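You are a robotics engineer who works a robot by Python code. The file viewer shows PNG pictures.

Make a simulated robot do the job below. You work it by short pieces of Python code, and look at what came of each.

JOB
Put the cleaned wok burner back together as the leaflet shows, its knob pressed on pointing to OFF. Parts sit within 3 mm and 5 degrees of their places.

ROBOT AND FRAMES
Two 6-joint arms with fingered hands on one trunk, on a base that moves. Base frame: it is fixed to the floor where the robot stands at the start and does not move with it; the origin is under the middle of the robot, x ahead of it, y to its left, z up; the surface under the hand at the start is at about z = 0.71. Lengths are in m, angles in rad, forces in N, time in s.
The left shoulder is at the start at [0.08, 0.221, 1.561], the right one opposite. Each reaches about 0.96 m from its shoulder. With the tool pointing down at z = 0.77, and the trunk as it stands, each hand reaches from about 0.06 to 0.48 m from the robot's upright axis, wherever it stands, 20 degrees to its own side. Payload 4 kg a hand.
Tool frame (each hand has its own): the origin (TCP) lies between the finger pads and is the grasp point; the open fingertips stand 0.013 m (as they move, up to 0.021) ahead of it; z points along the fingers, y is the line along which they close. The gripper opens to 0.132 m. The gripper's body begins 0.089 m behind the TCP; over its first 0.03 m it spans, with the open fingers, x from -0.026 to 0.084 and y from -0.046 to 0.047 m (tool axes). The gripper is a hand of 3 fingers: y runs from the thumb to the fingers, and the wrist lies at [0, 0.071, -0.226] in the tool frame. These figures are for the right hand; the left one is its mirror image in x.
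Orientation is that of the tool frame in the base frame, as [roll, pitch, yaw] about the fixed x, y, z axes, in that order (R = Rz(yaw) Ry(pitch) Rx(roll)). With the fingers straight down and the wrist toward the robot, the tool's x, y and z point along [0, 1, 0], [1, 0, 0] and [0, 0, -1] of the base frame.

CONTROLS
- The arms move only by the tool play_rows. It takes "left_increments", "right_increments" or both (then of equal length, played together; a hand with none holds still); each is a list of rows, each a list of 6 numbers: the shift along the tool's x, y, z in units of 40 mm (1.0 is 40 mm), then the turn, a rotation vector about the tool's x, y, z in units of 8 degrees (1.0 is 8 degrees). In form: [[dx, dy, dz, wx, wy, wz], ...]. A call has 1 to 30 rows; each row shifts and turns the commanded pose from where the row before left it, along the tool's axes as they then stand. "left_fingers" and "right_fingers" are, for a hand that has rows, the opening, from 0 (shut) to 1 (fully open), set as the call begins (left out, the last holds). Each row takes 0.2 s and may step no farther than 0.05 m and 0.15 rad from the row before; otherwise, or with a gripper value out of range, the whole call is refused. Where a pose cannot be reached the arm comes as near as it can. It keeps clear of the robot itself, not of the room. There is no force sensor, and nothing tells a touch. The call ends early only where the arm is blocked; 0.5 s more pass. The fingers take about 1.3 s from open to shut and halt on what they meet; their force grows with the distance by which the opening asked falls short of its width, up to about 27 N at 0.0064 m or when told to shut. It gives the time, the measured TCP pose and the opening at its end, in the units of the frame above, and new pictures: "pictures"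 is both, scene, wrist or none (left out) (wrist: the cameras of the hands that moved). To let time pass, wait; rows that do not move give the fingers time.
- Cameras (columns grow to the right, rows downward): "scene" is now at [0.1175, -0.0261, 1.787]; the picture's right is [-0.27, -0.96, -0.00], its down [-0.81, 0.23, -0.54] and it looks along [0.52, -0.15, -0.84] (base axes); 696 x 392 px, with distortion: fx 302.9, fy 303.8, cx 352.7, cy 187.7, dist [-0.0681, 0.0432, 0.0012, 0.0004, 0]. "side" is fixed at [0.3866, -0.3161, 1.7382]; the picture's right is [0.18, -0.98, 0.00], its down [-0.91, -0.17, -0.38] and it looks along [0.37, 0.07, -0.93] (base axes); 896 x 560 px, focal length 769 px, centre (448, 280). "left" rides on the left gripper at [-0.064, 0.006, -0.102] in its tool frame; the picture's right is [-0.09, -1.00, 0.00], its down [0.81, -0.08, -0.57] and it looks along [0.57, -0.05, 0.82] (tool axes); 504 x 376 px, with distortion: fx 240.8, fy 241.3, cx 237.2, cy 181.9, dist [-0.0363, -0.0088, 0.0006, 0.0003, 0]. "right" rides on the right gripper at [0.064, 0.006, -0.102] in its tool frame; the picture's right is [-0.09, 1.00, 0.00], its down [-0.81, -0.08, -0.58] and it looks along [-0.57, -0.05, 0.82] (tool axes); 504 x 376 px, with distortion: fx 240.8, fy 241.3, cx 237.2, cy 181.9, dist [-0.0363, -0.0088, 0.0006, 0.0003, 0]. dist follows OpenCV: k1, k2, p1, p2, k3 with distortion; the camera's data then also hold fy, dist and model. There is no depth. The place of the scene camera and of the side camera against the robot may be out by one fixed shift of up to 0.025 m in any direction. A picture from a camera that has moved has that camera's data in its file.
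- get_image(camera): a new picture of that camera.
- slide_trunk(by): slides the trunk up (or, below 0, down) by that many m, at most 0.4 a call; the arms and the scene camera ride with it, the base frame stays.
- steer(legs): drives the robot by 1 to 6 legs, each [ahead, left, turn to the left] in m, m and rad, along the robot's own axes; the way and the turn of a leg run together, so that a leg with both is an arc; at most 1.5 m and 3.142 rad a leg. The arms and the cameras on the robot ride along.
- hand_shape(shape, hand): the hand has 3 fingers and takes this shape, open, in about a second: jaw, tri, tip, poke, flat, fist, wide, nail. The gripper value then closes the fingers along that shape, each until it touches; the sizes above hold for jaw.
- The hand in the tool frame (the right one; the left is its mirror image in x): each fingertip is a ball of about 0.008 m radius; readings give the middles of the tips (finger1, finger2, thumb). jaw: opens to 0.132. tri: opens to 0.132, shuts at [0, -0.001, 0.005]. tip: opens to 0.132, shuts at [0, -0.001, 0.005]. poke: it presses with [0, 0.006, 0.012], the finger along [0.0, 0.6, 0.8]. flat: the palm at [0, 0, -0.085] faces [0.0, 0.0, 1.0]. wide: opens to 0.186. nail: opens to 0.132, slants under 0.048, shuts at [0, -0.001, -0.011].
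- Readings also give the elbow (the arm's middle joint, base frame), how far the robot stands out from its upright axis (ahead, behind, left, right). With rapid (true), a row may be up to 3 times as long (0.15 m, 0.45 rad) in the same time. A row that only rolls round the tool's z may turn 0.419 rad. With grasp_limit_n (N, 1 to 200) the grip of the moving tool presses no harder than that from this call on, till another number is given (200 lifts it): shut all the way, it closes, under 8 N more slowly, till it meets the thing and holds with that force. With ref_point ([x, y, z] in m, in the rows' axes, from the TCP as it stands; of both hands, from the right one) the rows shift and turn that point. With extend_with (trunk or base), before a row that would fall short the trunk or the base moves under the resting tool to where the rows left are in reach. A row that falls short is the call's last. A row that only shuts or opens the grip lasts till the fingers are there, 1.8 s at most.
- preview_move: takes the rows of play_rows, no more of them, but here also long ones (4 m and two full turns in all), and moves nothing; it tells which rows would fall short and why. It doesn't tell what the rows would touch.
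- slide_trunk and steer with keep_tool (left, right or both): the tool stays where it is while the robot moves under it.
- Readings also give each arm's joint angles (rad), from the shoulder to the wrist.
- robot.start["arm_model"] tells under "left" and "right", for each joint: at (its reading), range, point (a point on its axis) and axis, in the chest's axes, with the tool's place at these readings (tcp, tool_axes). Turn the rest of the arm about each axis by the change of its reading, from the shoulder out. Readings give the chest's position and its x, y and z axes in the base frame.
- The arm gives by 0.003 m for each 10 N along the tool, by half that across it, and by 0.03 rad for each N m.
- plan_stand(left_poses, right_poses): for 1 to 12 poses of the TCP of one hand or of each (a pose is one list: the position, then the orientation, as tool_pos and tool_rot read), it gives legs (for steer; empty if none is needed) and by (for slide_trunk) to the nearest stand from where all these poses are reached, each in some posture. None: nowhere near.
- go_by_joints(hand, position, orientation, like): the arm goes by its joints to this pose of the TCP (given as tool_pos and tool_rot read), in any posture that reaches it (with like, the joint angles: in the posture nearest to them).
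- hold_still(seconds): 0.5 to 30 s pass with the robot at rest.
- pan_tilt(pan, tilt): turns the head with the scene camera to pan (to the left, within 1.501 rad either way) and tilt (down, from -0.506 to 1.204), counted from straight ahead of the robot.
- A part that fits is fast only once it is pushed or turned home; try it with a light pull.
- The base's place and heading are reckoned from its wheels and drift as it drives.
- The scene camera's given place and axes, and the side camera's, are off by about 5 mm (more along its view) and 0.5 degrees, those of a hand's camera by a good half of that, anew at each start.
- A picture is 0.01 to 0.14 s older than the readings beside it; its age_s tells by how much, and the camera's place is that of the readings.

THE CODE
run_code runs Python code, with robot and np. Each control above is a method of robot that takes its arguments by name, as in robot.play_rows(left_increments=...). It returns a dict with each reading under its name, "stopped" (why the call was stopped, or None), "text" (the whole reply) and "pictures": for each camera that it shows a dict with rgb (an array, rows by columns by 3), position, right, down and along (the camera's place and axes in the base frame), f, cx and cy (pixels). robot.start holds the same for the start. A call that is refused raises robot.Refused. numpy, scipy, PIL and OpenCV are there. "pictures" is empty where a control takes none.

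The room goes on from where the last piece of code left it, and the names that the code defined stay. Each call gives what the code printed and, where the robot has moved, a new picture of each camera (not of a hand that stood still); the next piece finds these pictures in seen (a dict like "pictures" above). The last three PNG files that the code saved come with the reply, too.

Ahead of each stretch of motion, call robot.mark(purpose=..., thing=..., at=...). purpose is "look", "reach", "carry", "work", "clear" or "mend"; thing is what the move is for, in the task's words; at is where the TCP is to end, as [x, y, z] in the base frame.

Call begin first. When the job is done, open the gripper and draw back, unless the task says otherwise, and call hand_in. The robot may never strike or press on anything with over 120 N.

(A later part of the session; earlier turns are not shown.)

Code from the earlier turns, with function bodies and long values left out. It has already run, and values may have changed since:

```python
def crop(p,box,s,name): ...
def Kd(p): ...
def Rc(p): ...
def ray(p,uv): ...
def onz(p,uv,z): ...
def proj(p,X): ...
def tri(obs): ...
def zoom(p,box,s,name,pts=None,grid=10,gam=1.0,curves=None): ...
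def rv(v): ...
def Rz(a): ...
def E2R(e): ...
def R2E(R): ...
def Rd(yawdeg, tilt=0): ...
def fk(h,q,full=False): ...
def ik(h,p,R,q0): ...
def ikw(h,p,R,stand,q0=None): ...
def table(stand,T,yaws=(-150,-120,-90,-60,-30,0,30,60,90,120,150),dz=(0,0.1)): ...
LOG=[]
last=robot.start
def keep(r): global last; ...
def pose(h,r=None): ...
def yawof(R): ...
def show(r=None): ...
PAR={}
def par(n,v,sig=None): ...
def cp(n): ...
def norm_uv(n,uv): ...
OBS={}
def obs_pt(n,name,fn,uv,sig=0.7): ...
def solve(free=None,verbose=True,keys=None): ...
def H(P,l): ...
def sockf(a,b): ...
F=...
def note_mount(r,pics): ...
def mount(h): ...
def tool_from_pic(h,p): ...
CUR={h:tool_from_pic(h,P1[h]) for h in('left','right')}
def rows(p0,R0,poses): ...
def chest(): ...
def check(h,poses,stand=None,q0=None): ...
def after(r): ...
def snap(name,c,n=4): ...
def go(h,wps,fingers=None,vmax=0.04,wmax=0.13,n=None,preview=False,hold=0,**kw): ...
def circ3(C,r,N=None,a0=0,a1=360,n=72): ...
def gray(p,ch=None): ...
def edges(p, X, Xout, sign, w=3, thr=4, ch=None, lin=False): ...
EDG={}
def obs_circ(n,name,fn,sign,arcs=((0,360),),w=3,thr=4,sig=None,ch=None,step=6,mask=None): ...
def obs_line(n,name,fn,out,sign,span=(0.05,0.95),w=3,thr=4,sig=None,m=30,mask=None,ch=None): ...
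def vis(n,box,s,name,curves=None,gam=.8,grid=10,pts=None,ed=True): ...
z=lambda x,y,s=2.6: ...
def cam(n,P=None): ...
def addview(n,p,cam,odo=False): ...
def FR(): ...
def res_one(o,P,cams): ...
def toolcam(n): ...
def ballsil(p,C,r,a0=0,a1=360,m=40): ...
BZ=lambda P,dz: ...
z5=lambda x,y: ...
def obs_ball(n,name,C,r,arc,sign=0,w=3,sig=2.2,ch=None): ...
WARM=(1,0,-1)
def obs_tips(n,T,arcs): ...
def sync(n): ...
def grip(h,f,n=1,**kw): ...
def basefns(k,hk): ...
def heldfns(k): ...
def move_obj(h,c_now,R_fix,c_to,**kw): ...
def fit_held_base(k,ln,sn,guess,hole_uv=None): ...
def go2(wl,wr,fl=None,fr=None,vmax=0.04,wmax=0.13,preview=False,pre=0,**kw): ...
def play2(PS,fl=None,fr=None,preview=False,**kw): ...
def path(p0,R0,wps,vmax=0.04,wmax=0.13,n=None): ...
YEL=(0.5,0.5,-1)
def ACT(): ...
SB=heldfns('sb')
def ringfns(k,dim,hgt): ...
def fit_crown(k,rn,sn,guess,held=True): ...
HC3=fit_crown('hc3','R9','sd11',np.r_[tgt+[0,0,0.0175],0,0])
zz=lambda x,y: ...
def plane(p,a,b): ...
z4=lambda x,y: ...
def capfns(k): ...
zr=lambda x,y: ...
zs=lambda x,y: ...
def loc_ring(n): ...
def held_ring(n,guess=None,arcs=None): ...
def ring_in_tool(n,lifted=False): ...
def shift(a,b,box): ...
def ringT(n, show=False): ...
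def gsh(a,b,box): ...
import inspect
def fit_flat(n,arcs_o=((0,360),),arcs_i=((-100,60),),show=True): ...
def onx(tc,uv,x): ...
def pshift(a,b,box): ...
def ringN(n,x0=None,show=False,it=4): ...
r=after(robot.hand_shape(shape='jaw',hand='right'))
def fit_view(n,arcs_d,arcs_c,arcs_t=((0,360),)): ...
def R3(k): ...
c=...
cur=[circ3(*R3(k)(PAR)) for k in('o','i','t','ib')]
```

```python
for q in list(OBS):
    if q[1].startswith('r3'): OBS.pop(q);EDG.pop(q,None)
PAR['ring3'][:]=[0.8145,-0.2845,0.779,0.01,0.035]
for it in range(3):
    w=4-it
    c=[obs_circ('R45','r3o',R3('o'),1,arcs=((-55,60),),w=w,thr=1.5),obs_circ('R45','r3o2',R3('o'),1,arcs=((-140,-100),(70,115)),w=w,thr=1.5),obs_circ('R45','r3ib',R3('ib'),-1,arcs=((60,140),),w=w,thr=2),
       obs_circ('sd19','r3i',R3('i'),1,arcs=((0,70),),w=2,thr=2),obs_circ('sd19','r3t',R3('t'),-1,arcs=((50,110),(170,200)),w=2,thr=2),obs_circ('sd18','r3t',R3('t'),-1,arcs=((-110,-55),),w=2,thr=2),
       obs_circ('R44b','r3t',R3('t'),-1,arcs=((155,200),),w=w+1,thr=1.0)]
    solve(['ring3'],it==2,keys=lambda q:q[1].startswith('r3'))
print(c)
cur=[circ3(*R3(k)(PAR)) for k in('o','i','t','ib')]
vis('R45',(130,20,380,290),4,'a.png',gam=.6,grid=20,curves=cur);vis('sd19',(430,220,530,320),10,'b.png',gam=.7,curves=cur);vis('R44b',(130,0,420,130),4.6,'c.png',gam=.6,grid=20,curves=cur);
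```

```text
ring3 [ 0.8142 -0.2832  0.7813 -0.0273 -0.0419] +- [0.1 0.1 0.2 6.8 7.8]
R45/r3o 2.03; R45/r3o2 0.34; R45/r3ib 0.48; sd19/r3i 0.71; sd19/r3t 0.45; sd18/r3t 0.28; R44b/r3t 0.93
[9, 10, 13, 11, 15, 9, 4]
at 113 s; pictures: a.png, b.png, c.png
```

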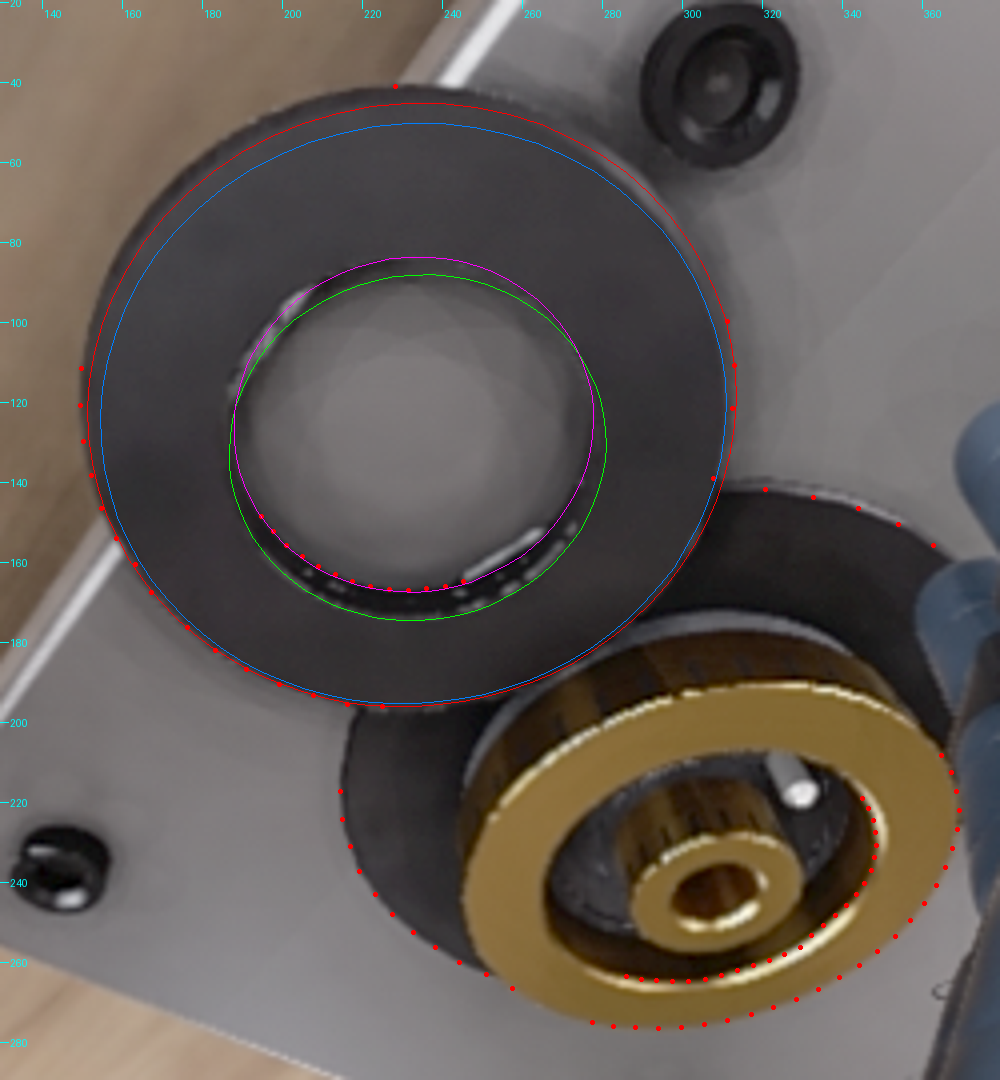

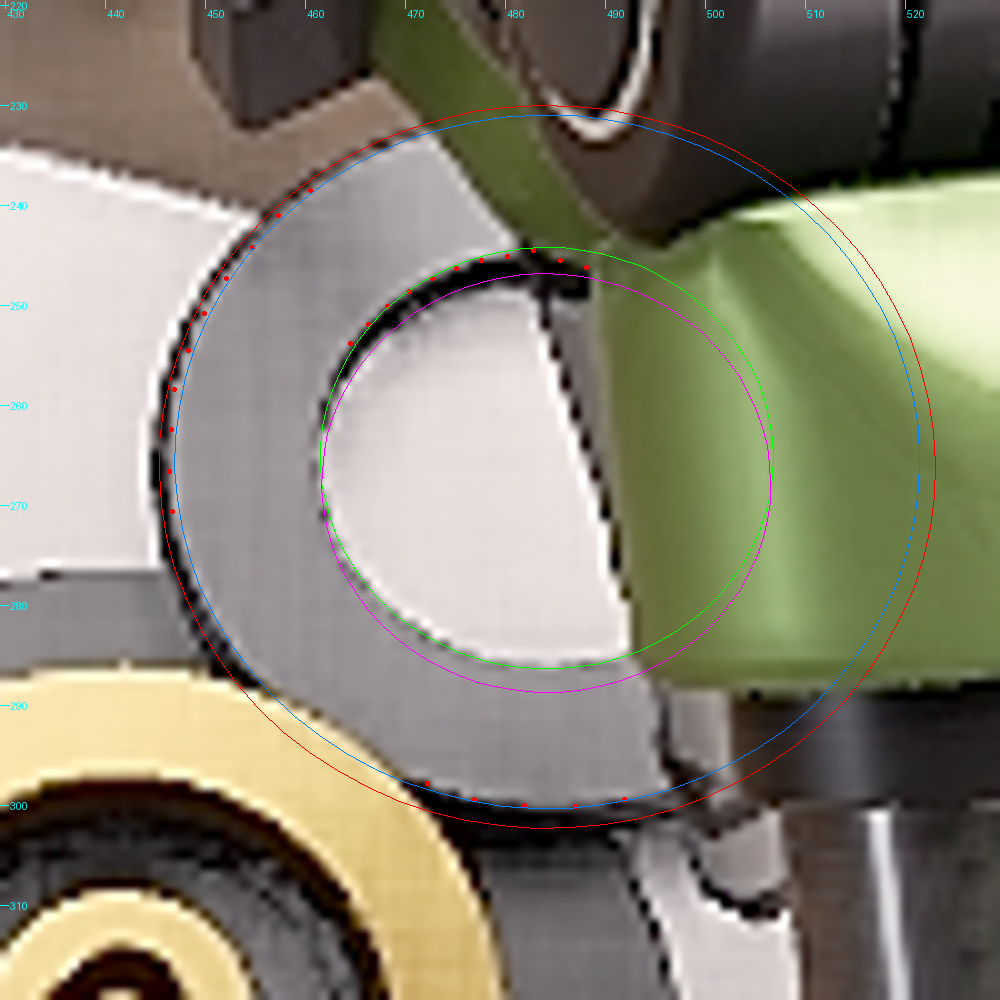

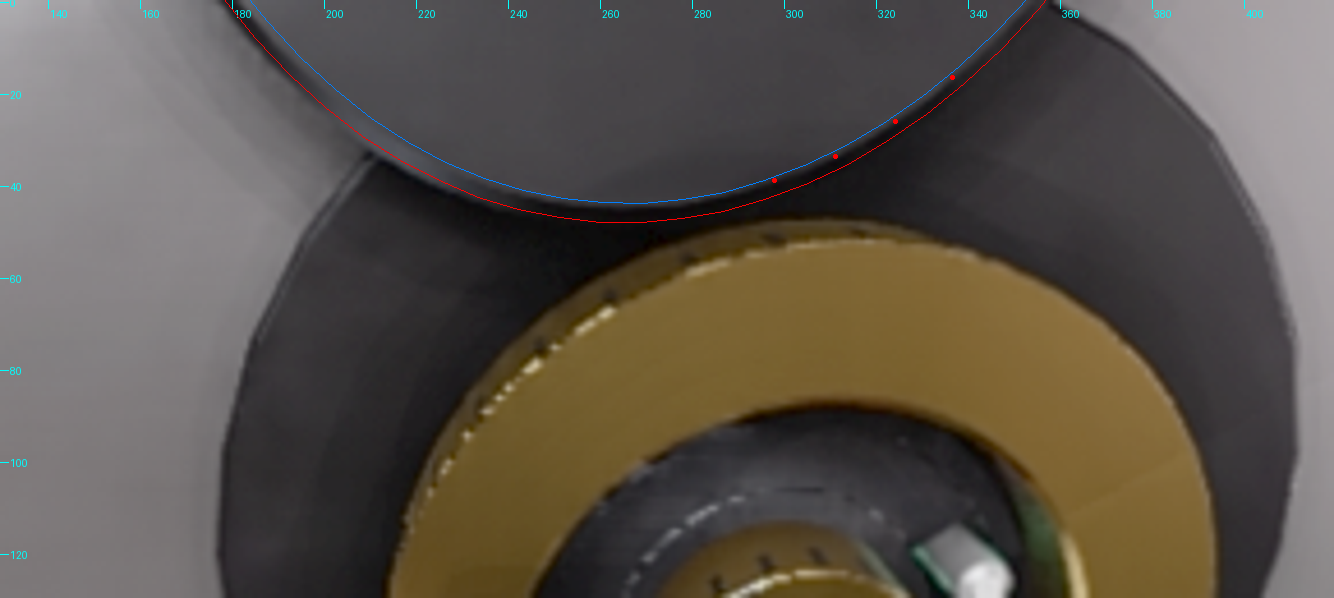

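```python
for q in list(OBS):
    if q[1].startswith('r3'): OBS.pop(q);EDG.pop(q,None)
par('ring3',[0.8155,-0.2845,0.7795,0.012,0.03],[0.01,0.01,0.01,0.02,0.02])
def R3(k):
    def f(P):
        x=P['ring3'];N=rv([x[3],x[4],0])@np.array([0,0,1.])
        return {'o':(x[:3]-0.0017*N,0.0522,N),'ob':(x[:3]-0.006*N,0.0522,N),'i':(x[:3],0.0304,N),'t':(x[:3],0.050,N),'ib':(x[:3]-0.0093*N,0.0304,N)}[k]
    return f
for it in range(3):
    w=5-it
    c=[obs_circ('R45','r3ob',R3('ob'),1,arcs=((-50,-20),),w=w,thr=1.5),obs_circ('R45','r3o',R3('o'),1,arcs=((-15,115),(-150,-110)),w=w,thr=1.5),obs_circ('R45','r3ib',R3('ib'),-1,arcs=((60,140),),w=w,thr=2),
       obs_circ('R44b','r3t',R3('t'),-1,arcs=((155,200),),w=w+1,thr=1.0)]
    solve(['ring3'],it==2,keys=lambda q:q[1].startswith('r3'))
print(c)
cur=[circ3(*R3(k)(PAR)) for k in('o','i','t','ib','ob')]
vis('R45',(130,20,380,290),4,'a.png',gam=.6,grid=20,curves=cur);vis('sd19',(430,220,530,320),10,'b.png',gam=.7,curves=cur);
```

```text
ring3 [ 0.8157 -0.2849  0.7839 -0.0264 -0.0125] +- [0.1 0.2 0.4 9.8 9.4]
R45/r3ob 0.56; R45/r3o 1.00; R45/r3ib 0.32; R44b/r3t 2.88
[5, 26, 13, 4]
at 113 s; pictures: a.png, b.png
```

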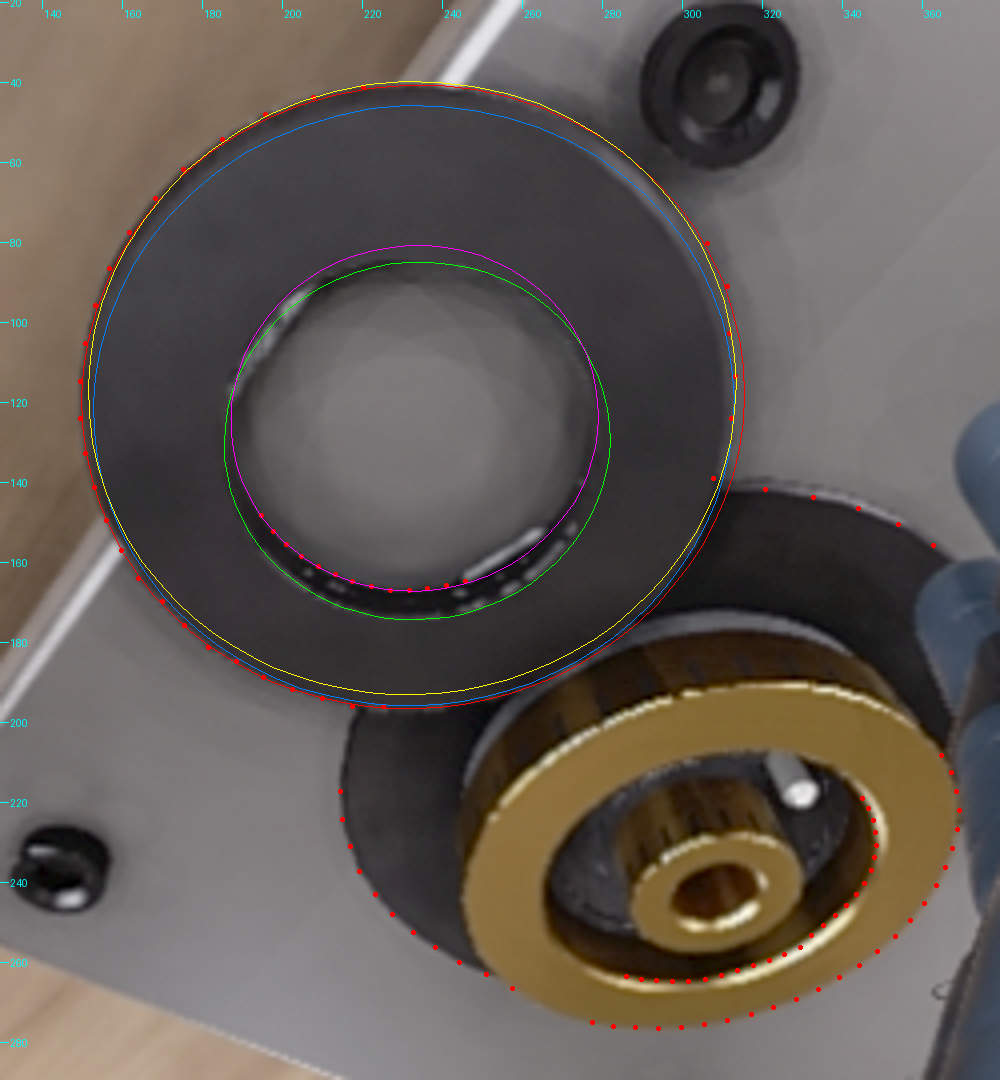

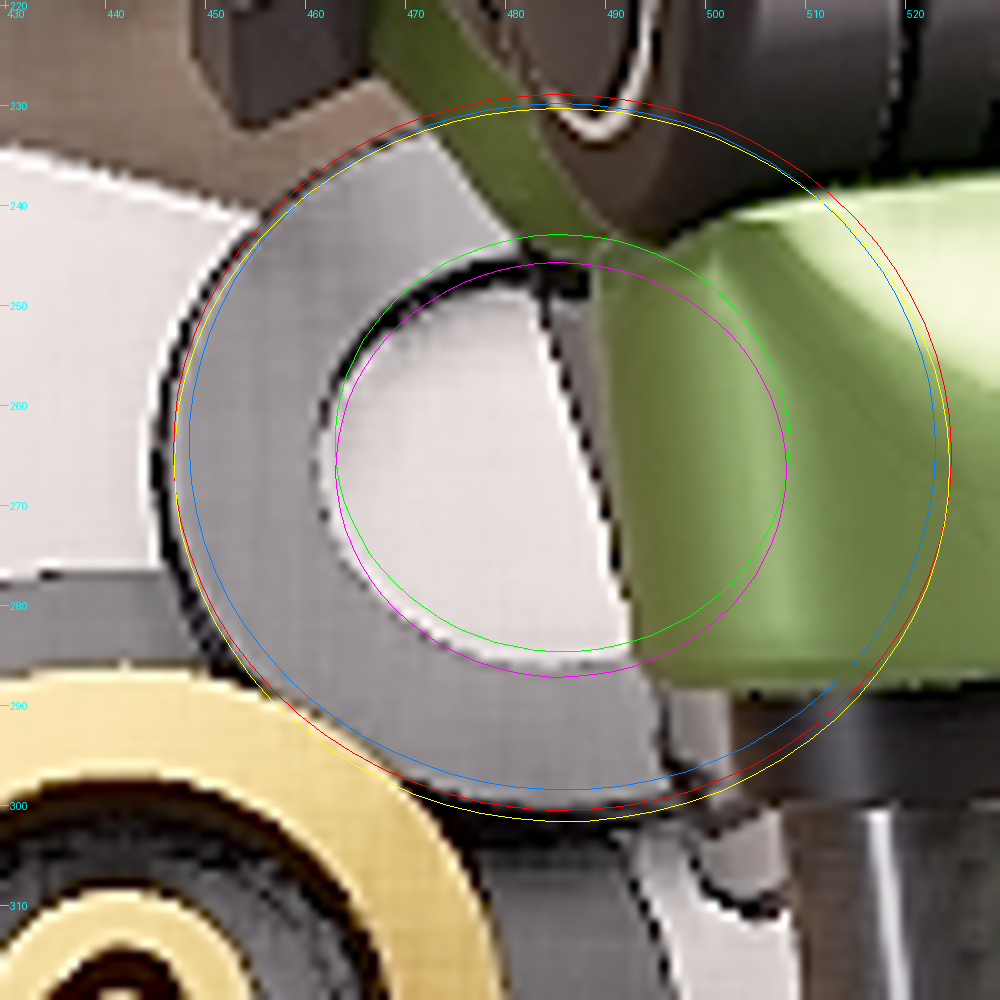

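```python
par('r3r',[0.0522,0.0304,0.0500],[0.003,0.003,0.003])
par('ring3',[0.8145,-0.2835,0.7805,0.0,0.0],[0.01,0.01,0.01,0.05,0.05])
def R3(k):
    def f(P):
        x=P['ring3'];N=rv([x[3],x[4],0])@np.array([0,0,1.]);ro,ri,rt=P['r3r']
        return {'o':(x[:3]-0.0017*N,ro,N),'ob':(x[:3]-0.006*N,ro,N),'i':(x[:3],ri,N),'t':(x[:3],rt,N),'ib':(x[:3]-0.0093*N,ri,N)}[k]
    return f
keep={q:OBS[q] for q in OBS if q[1].startswith('r3')}
for q,o in keep.items(): OBS[q]=(o[0],o[1],R3(q[1][2:]),o[3],o[4])
c=[obs_circ('sd19','r3i',R3('i'),1,arcs=((0,70),),w=2,thr=2),obs_circ('sd19','r3i2',R3('i'),-1,arcs=((85,185),),w=2,thr=2),obs_circ('sd19','r3t',R3('t'),-1,arcs=((50,110),(170,200)),w=2,thr=2),obs_circ('sd18','r3t',R3('t'),-1,arcs=((-110,-55),),w=2,thr=2),
obs_circ('sd19','r3o',R3('o'),1,arcs=((55,100),),w=2,thr=2),obs_circ('sd18','r3o',R3('o'),1,arcs=((-110,-75),),w=2,thr=2),obs_circ('R44b','r3t',R3('t'),-1,arcs=((155,200),),w=5,thr=1.0),obs_circ('R44b','r3o',R3('o'),1,arcs=((85,110),),w=5,thr=1.0)]
solve(['ring3','r3r'],True,keys=lambda q:q[1].startswith('r3'))
cur=[circ3(*R3(k)(PAR)) for k in('o','i','t','ib','ob')]+[circ3(*HC3[k](PAR)) for k in ('o','i')]+[circ3(*F['disc'](PAR))]
vis('R45',(130,20,380,290),4,'a.png',gam=.6,grid=20,curves=cur,ed=False);vis('sd19',(380,220,530,390),7,'b.png',gam=.7,curves=cur,ed=False);vis('R44b',(130,0,420,130),4.6,'c.png',gam=.6,grid=20,curves=cur);
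```

```text
ring3 [ 0.8153 -0.2829  0.7787 -0.0159  0.0254] +- [0.1 0.1 0.3 6.8 7.1]
r3r [0.0536 0.0305 0.0511] +- [0.1 0.1 0.1]
R45/r3ob 0.36; R45/r3o 0.89; R45/r3ib 0.28; R44b/r3t 0.48; sd19/r3i 0.39; sd19/r3i2 0.36; sd19/r3t 0.27; sd18/r3t 0.40; sd19/r3o 0.31; sd18/r3o 0.62
at 113 s; pictures: a.png, b.png, c.png
```

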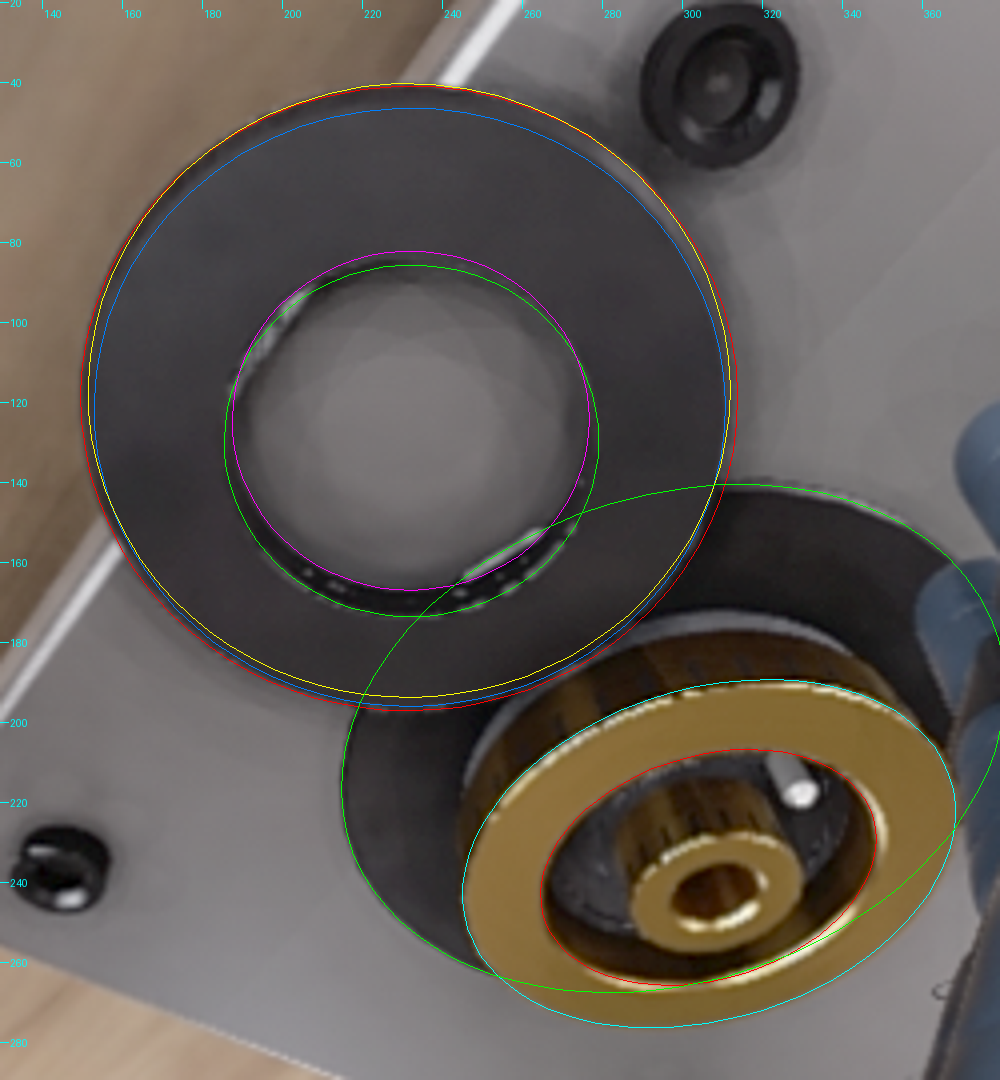

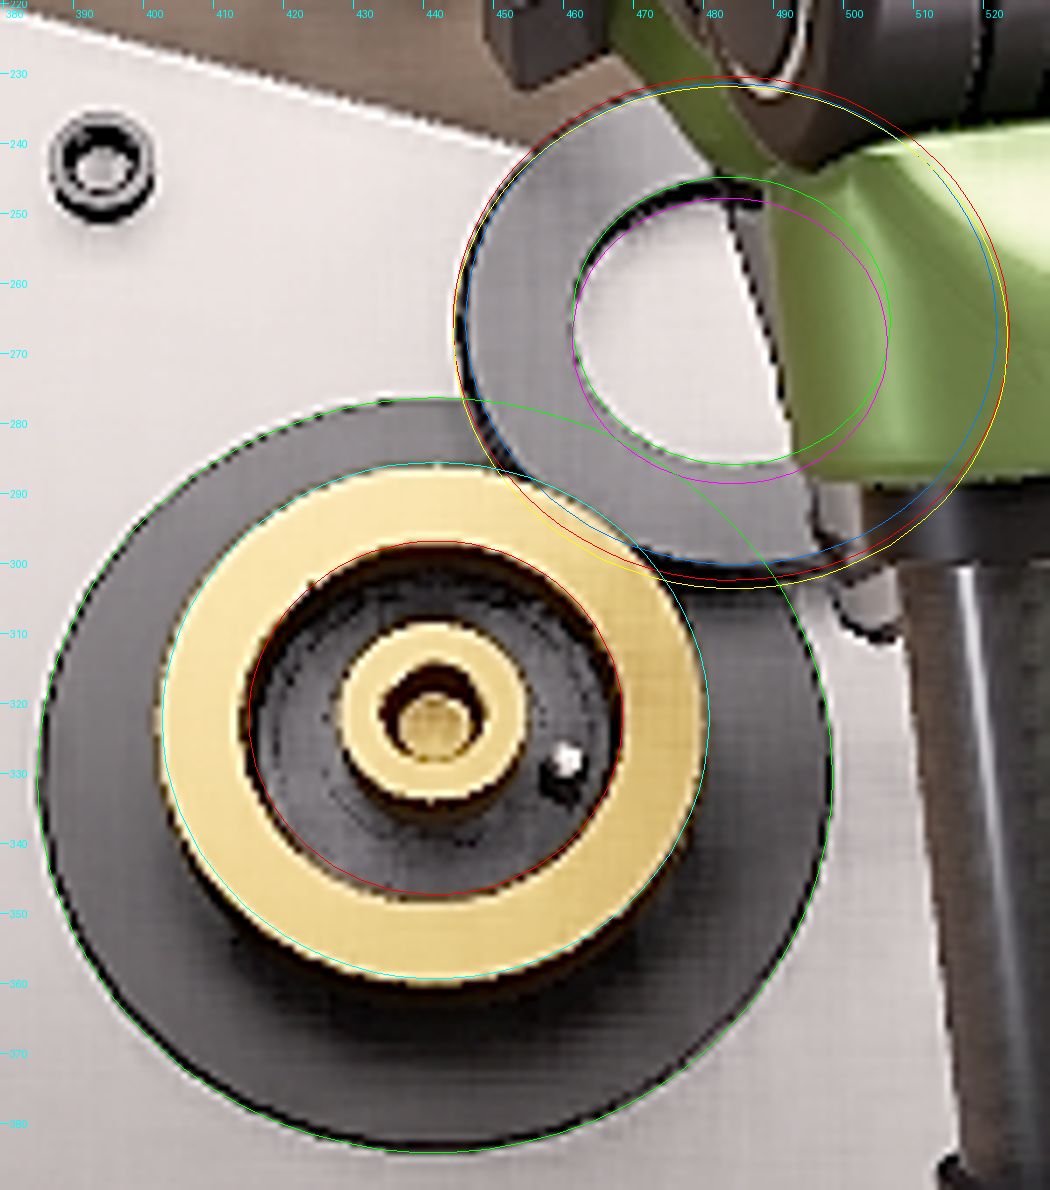

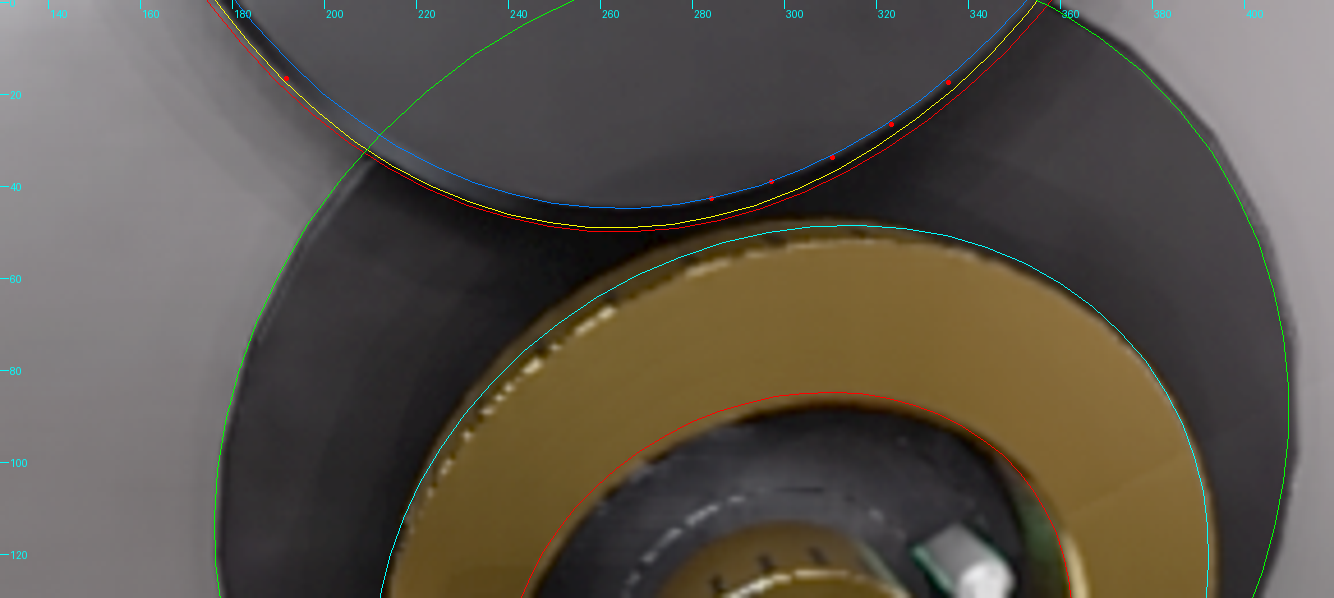

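```python
sync('R45');rc=PAR['ring3'][:3].copy();Rg=Rd(-138.5,-3)
tg=np.r_[rc[:2]+[0.0005,-0.0002],0.7815]-0.0006*Rg[:,1]
robot.mark(purpose='reach',thing='ring cap',at=[float(v) for v in tg])
r=go('right',[(tg,Rg)],fingers=0.92,vmax=0.012);print(r['right_fingertips'])
snap('R46','right')
cur=[circ3(*R3(k)(PAR)) for k in('o','i','t')]+[circ3(*HC3[k](PAR)) for k in ('o','i')]+[circ3(*F['disc'](PAR))]
vis('R46',(60,20,460,360),3.2,'a.png',gam=.6,grid=20,curves=cur,ed=False);
```

```text
Traceback (most recent call last):
  File "code91", line 4, in <module>
    r=go('right',[(tg,Rg)],fingers=0.92,vmax=0.012);print(r['right_fingertips'])
  File "code15", line 10, in go
    r=after(robot.play_rows(**a));p,R=CUR[h]
  File "code12", line 48, in after
    keep(r);pics=r['pictures'];note_mount(r,pics)
    ~~~~^^^
TypeError: 'dict' object is not callable
at 115 s; pictures: scene, right, side
```

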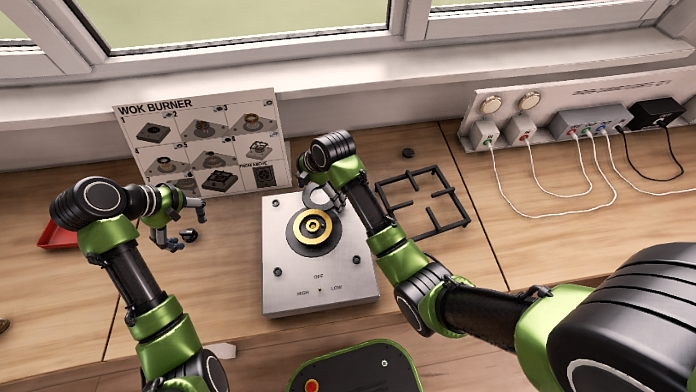

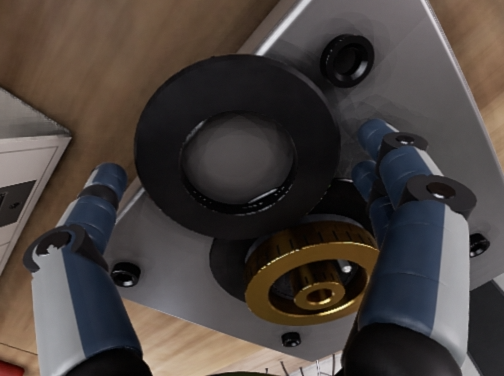

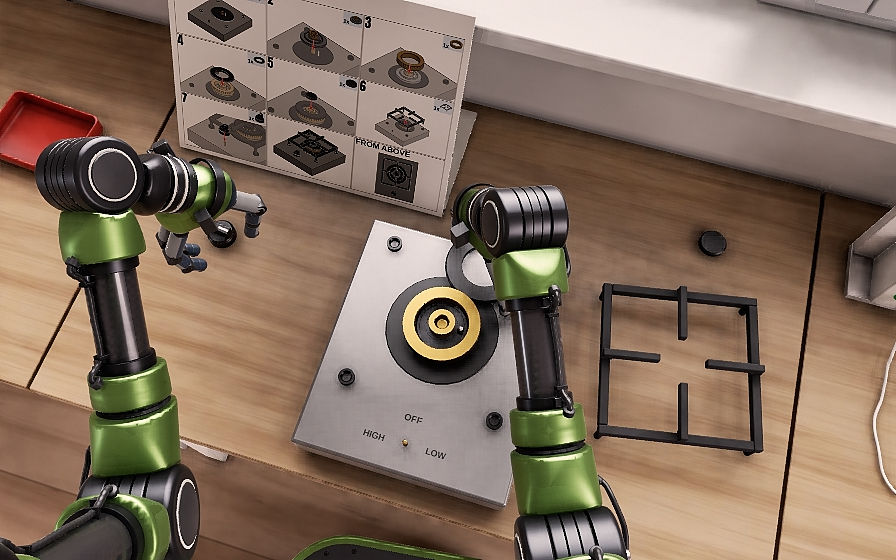

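```python
def keep(r):
    global last
    last=r;LOG.append(r)
    return r
snap('R46','right');print(CUR['right'][0],yawof(CUR['right'][1]))
fit_view('R46',((45,100),),((100,215),))
n='R46'
for it in range(2):
    c=[obs_circ(n,'r3o',R3('o'),1,arcs=((-15,105),),w=3,thr=1.5),obs_circ(n,'r3ib',R3('ib'),-1,arcs=((70,140),),w=3,thr=2),obs_circ(n,'r3o2',R3('o'),1,arcs=((-140,-105),),w=3,thr=1.5)]
    solve(['v_'+n],it==1,keys=lambda q:q[0]==n)
p,R=sync(n);print(p,yawof(R),R[:,2],'ring in tool',R.T@(PAR['ring3'][:3]-p))
for t in ([0.012,0.0687,0.005],[-0.012,0.0687,0.005],[0,-0.0697,0.004]): print(p+R@t)
cur=[circ3(*R3(k)(PAR)) for k in('o','i','t')]+[circ3(*HC3[k](PAR)) for k in ('o','i')]+[circ3(*F['disc'](PAR))]
vis('R46',(60,20,460,360),3.2,'a.png',gam=.6,grid=20,curves=cur);
```

```text
[ 0.8154 -0.2832  0.781 ] -138.44321634220964
R46 [7, 13, 19] [-0.0001  0.0006  0.0009 -0.001  -0.0009 -0.0005]
v_R46 [ 0.0006 -0.0003  0.0014 -0.0012 -0.0012 -0.0014] +- [0.2 0.2 0.2 1.5 1.  1.1]
R46/disc 0.26; R46/hco 0.51; R46/hci 0.77; R46/r3o 0.42; R46/r3ib 0.19; R46/r3o2 0.27
[ 0.8162 -0.2836  0.7823] -138.52736062479343 [-0.037  -0.0392 -0.9985] ring in tool [-0.0012  0.      0.0037]
[ 0.7726 -0.3382  0.7811]
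[ 0.7567 -0.3203  0.781 ]
[ 0.8682 -0.2377  0.7746]
at 115 s; pictures: a.png
```

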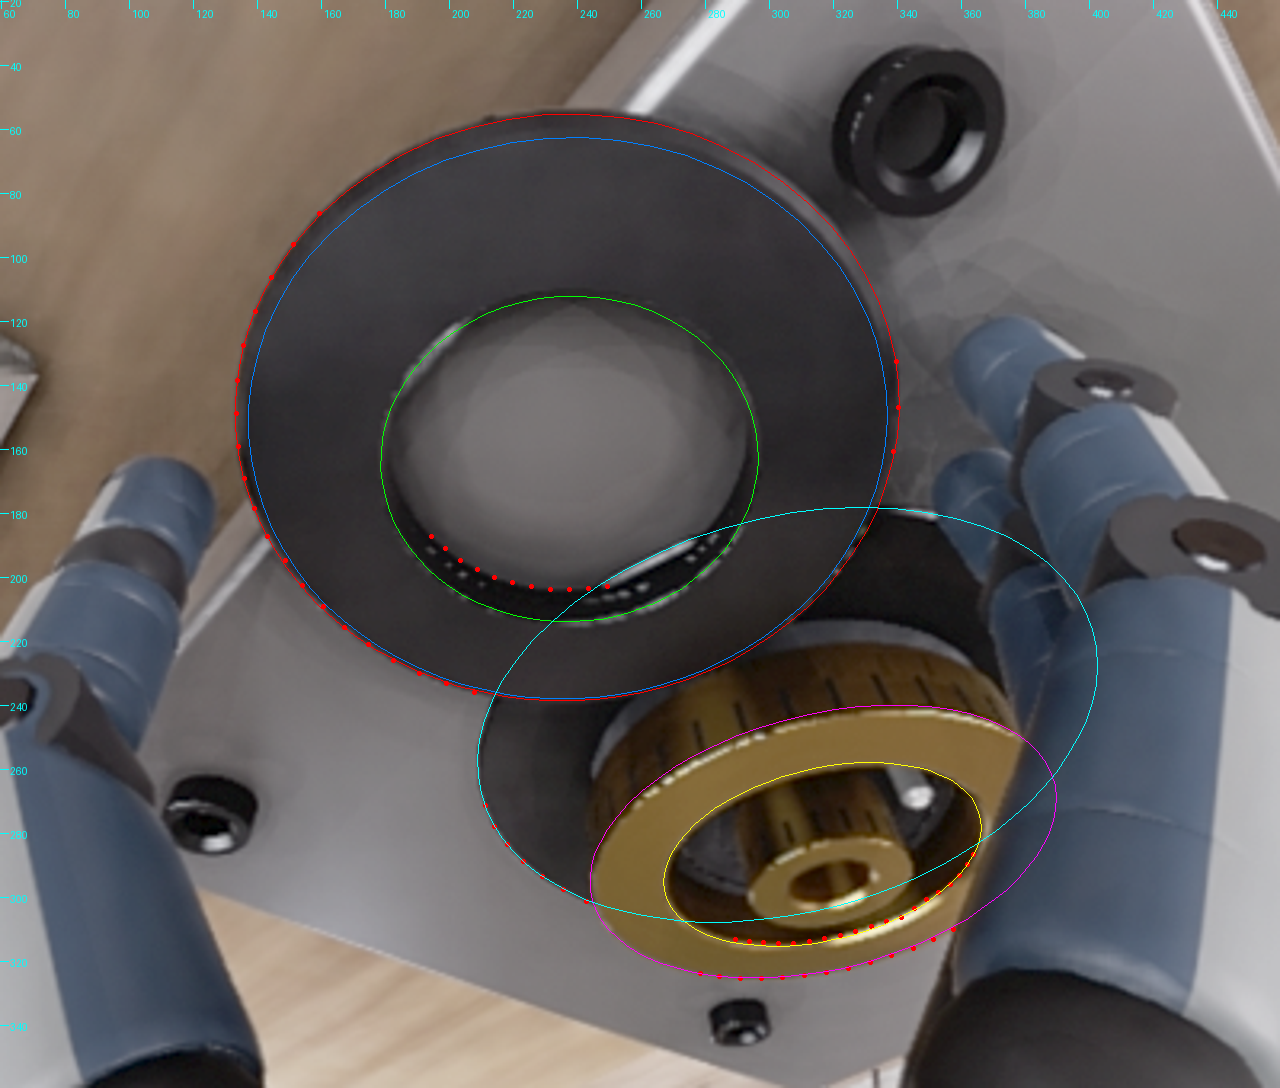

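```python
p,R=CUR['right']
r=go('right',[(p+[0,0,-0.0052]-0.0005*R[:,0]-0.0005*R[:,1],R)],fingers=0.86,n=2);print(r['right_fingertips'])
n='R47';snap(n,'right')
def fitv3(n):
    for it in range(3):
        c=[obs_circ(n,'disc',F['disc'],1,arcs=((45,100),),w=4-it,thr=2),obs_circ(n,'hco',HC3['o'],-1,arcs=((100,200),),w=4-it,thr=2,ch=YEL),obs_circ(n,'r3o',R3('o'),1,arcs=((-15,25),(60,105)),w=4-it,thr=1.5),obs_circ(n,'r3ib',R3('ib'),-1,arcs=((70,140),),w=4-it,thr=2)]
        solve(['v_'+n],it==2,keys=lambda q:q[0]==n)
    p,R=sync(n);print(p,yawof(R),R[:,2],'ring in tool',R.T@(PAR['ring3'][:3]-p))
    for t in last['right_fingertips']: print(p+R@t)
fitv3(n)
vis(n,(60,20,460,360),3.2,'a.png',gam=.6,grid=20,curves=cur);
```

```text
right t 115.5 at [ 0.815  -0.2823  0.7772] yaw -138.55 z [-0.0414 -0.0412 -0.9983] err mm [-1.3  0.6  0.1] w 0.1126
[[0.0119, 0.0641, 0.006], [-0.0118, 0.0636, 0.0054], [0.0005, -0.0646, 0.004]]
v_R47 [ 0.0024  0.001   0.0019 -0.0033 -0.0039  0.0086] +- [0.2 0.3 0.3 1.6 1.4 1.4]
R47/disc 0.73; R47/hco 0.64; R47/r3o 0.78; R47/r3ib 0.31
[ 0.8174 -0.282   0.7788] -138.07244845549153 [-0.0371 -0.0449 -0.9983] ring in tool [-0.0008  0.0021  0.0002]
[ 0.7775 -0.3339  0.7766]
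[ 0.7621 -0.3159  0.777 ]
[ 0.8656 -0.2395  0.7711]
at 116 s; pictures: scene, right, side, a.png
```

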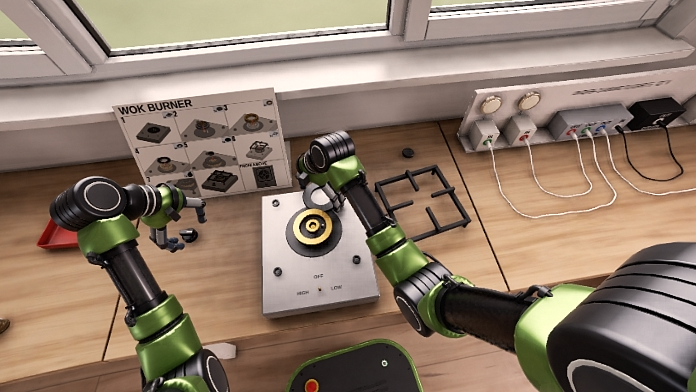

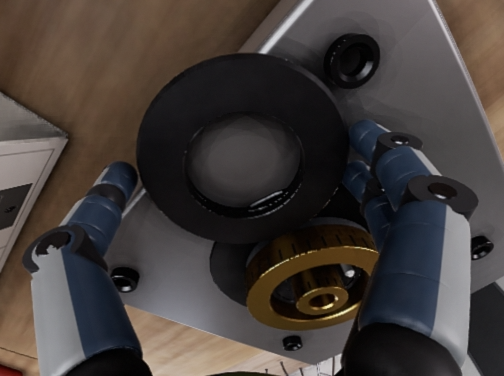

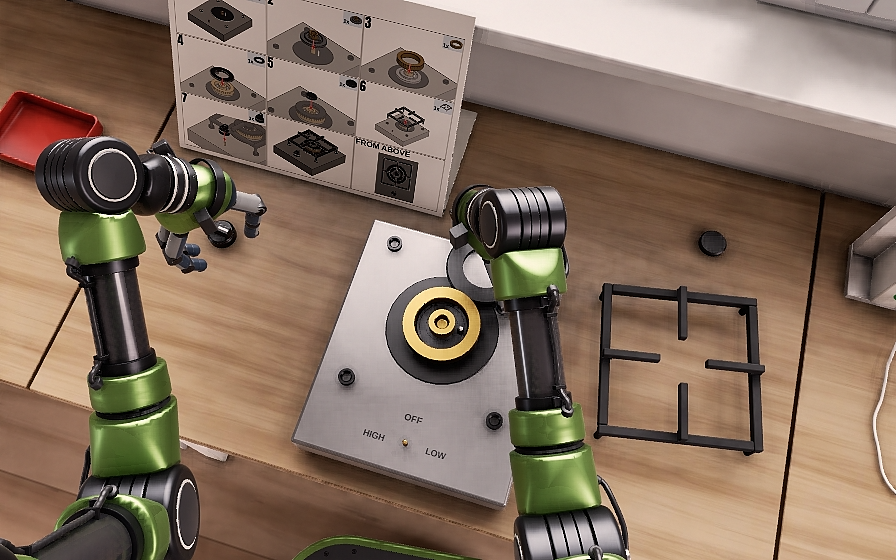

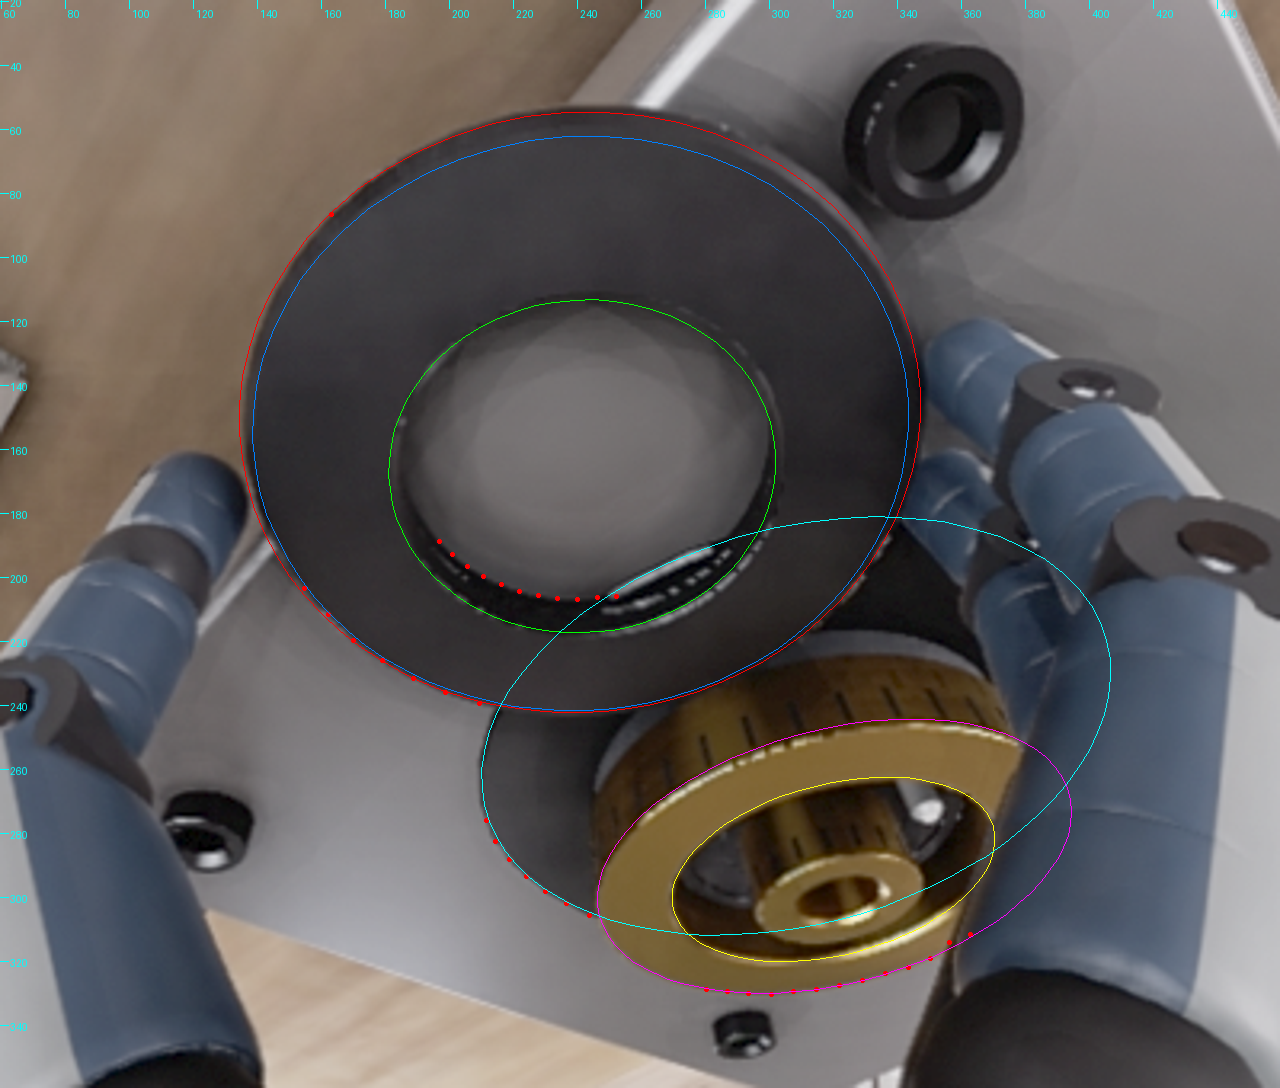

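```python
snap('sd20','side')
print(pshift('sd19','sd20',(440,250,475,285)),pshift('sd19','sd20',(400,300,440,365)))
def fit_hobview(n,ad=((45,100),),ac=((100,215),)):
    for it in range(3):
        c=[obs_circ(n,'disc',F['disc'],1,arcs=ad,w=4-it,thr=2),obs_circ(n,'hco',HC3['o'],-1,arcs=ac,w=4-it,thr=2,ch=YEL),obs_circ(n,'hci',HC3['i'],1,arcs=ac,w=4-it,thr=2,ch=YEL)]
        solve(['v_'+n],False,keys=lambda q:q[0]==n and q[1] in('disc','hco','hci'))
    print(n,c,PAR['v_'+n])
PAR['v_R47'][:]=0;fit_hobview('R47')
old=PAR['ring3'].copy();n='R47'
for it in range(3):
    c=[obs_circ(n,'r3o',R3('o'),1,arcs=((-15,105),(-135,-100)),w=5-it,thr=1.5),obs_circ(n,'r3ib',R3('ib'),-1,arcs=((70,140),),w=3,thr=2),obs_circ('sd20','r3i2',R3('i'),-1,arcs=((85,185),),w=2,thr=2),obs_circ('sd20','r3t',R3('t'),-1,arcs=((60,110),(170,200)),w=2,thr=2)]
    solve(['ring3'],it==2,keys=lambda q:q[0] in(n,'sd20') and q[1].startswith('r3'))
print(old)
p,R=sync(n);print(p,yawof(R),R[:,2],'ring in tool',R.T@(PAR['ring3'][:3]-p))
for t in last['right_fingertips']: print(p+R@t)
cur=[circ3(*R3(k)(PAR)) for k in('o','i','t')]+[circ3(*HC3[k](PAR)) for k in ('o','i')]+[circ3(*F['disc'](PAR))]
vis(n,(80,30,400,280),4.2,'a.png',gam=.55,grid=20,curves=cur);vis('sd20',(430,220,530,320),10,'b.png',gam=.7,curves=cur);
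```

```text
[1.01 1.13 0.95] [-0.  0.  1.]
R47 [7, 12, 16] [-0.0001  0.0004  0.0007 -0.0017 -0.001  -0.0003]
ring3 [ 0.8131 -0.2846  0.7775  0.0308  0.0551] +- [0.1 0.1 0.2 6.6 6.1]
R47/r3o 1.01; R47/r3ib 0.54; sd20/r3i2 0.31; sd20/r3t 0.34
[ 0.8153 -0.2829  0.7787 -0.0159  0.0254]
[ 0.815  -0.282   0.7778] -138.57179013093983 [-0.0405 -0.0429 -0.9983] ring in tool [0.0006 0.0031 0.0005]
[ 0.7747 -0.3336  0.7756]
[ 0.7594 -0.3154  0.7761]
[ 0.8636 -0.2399  0.77  ]
at 116 s; pictures: a.png, b.png
```

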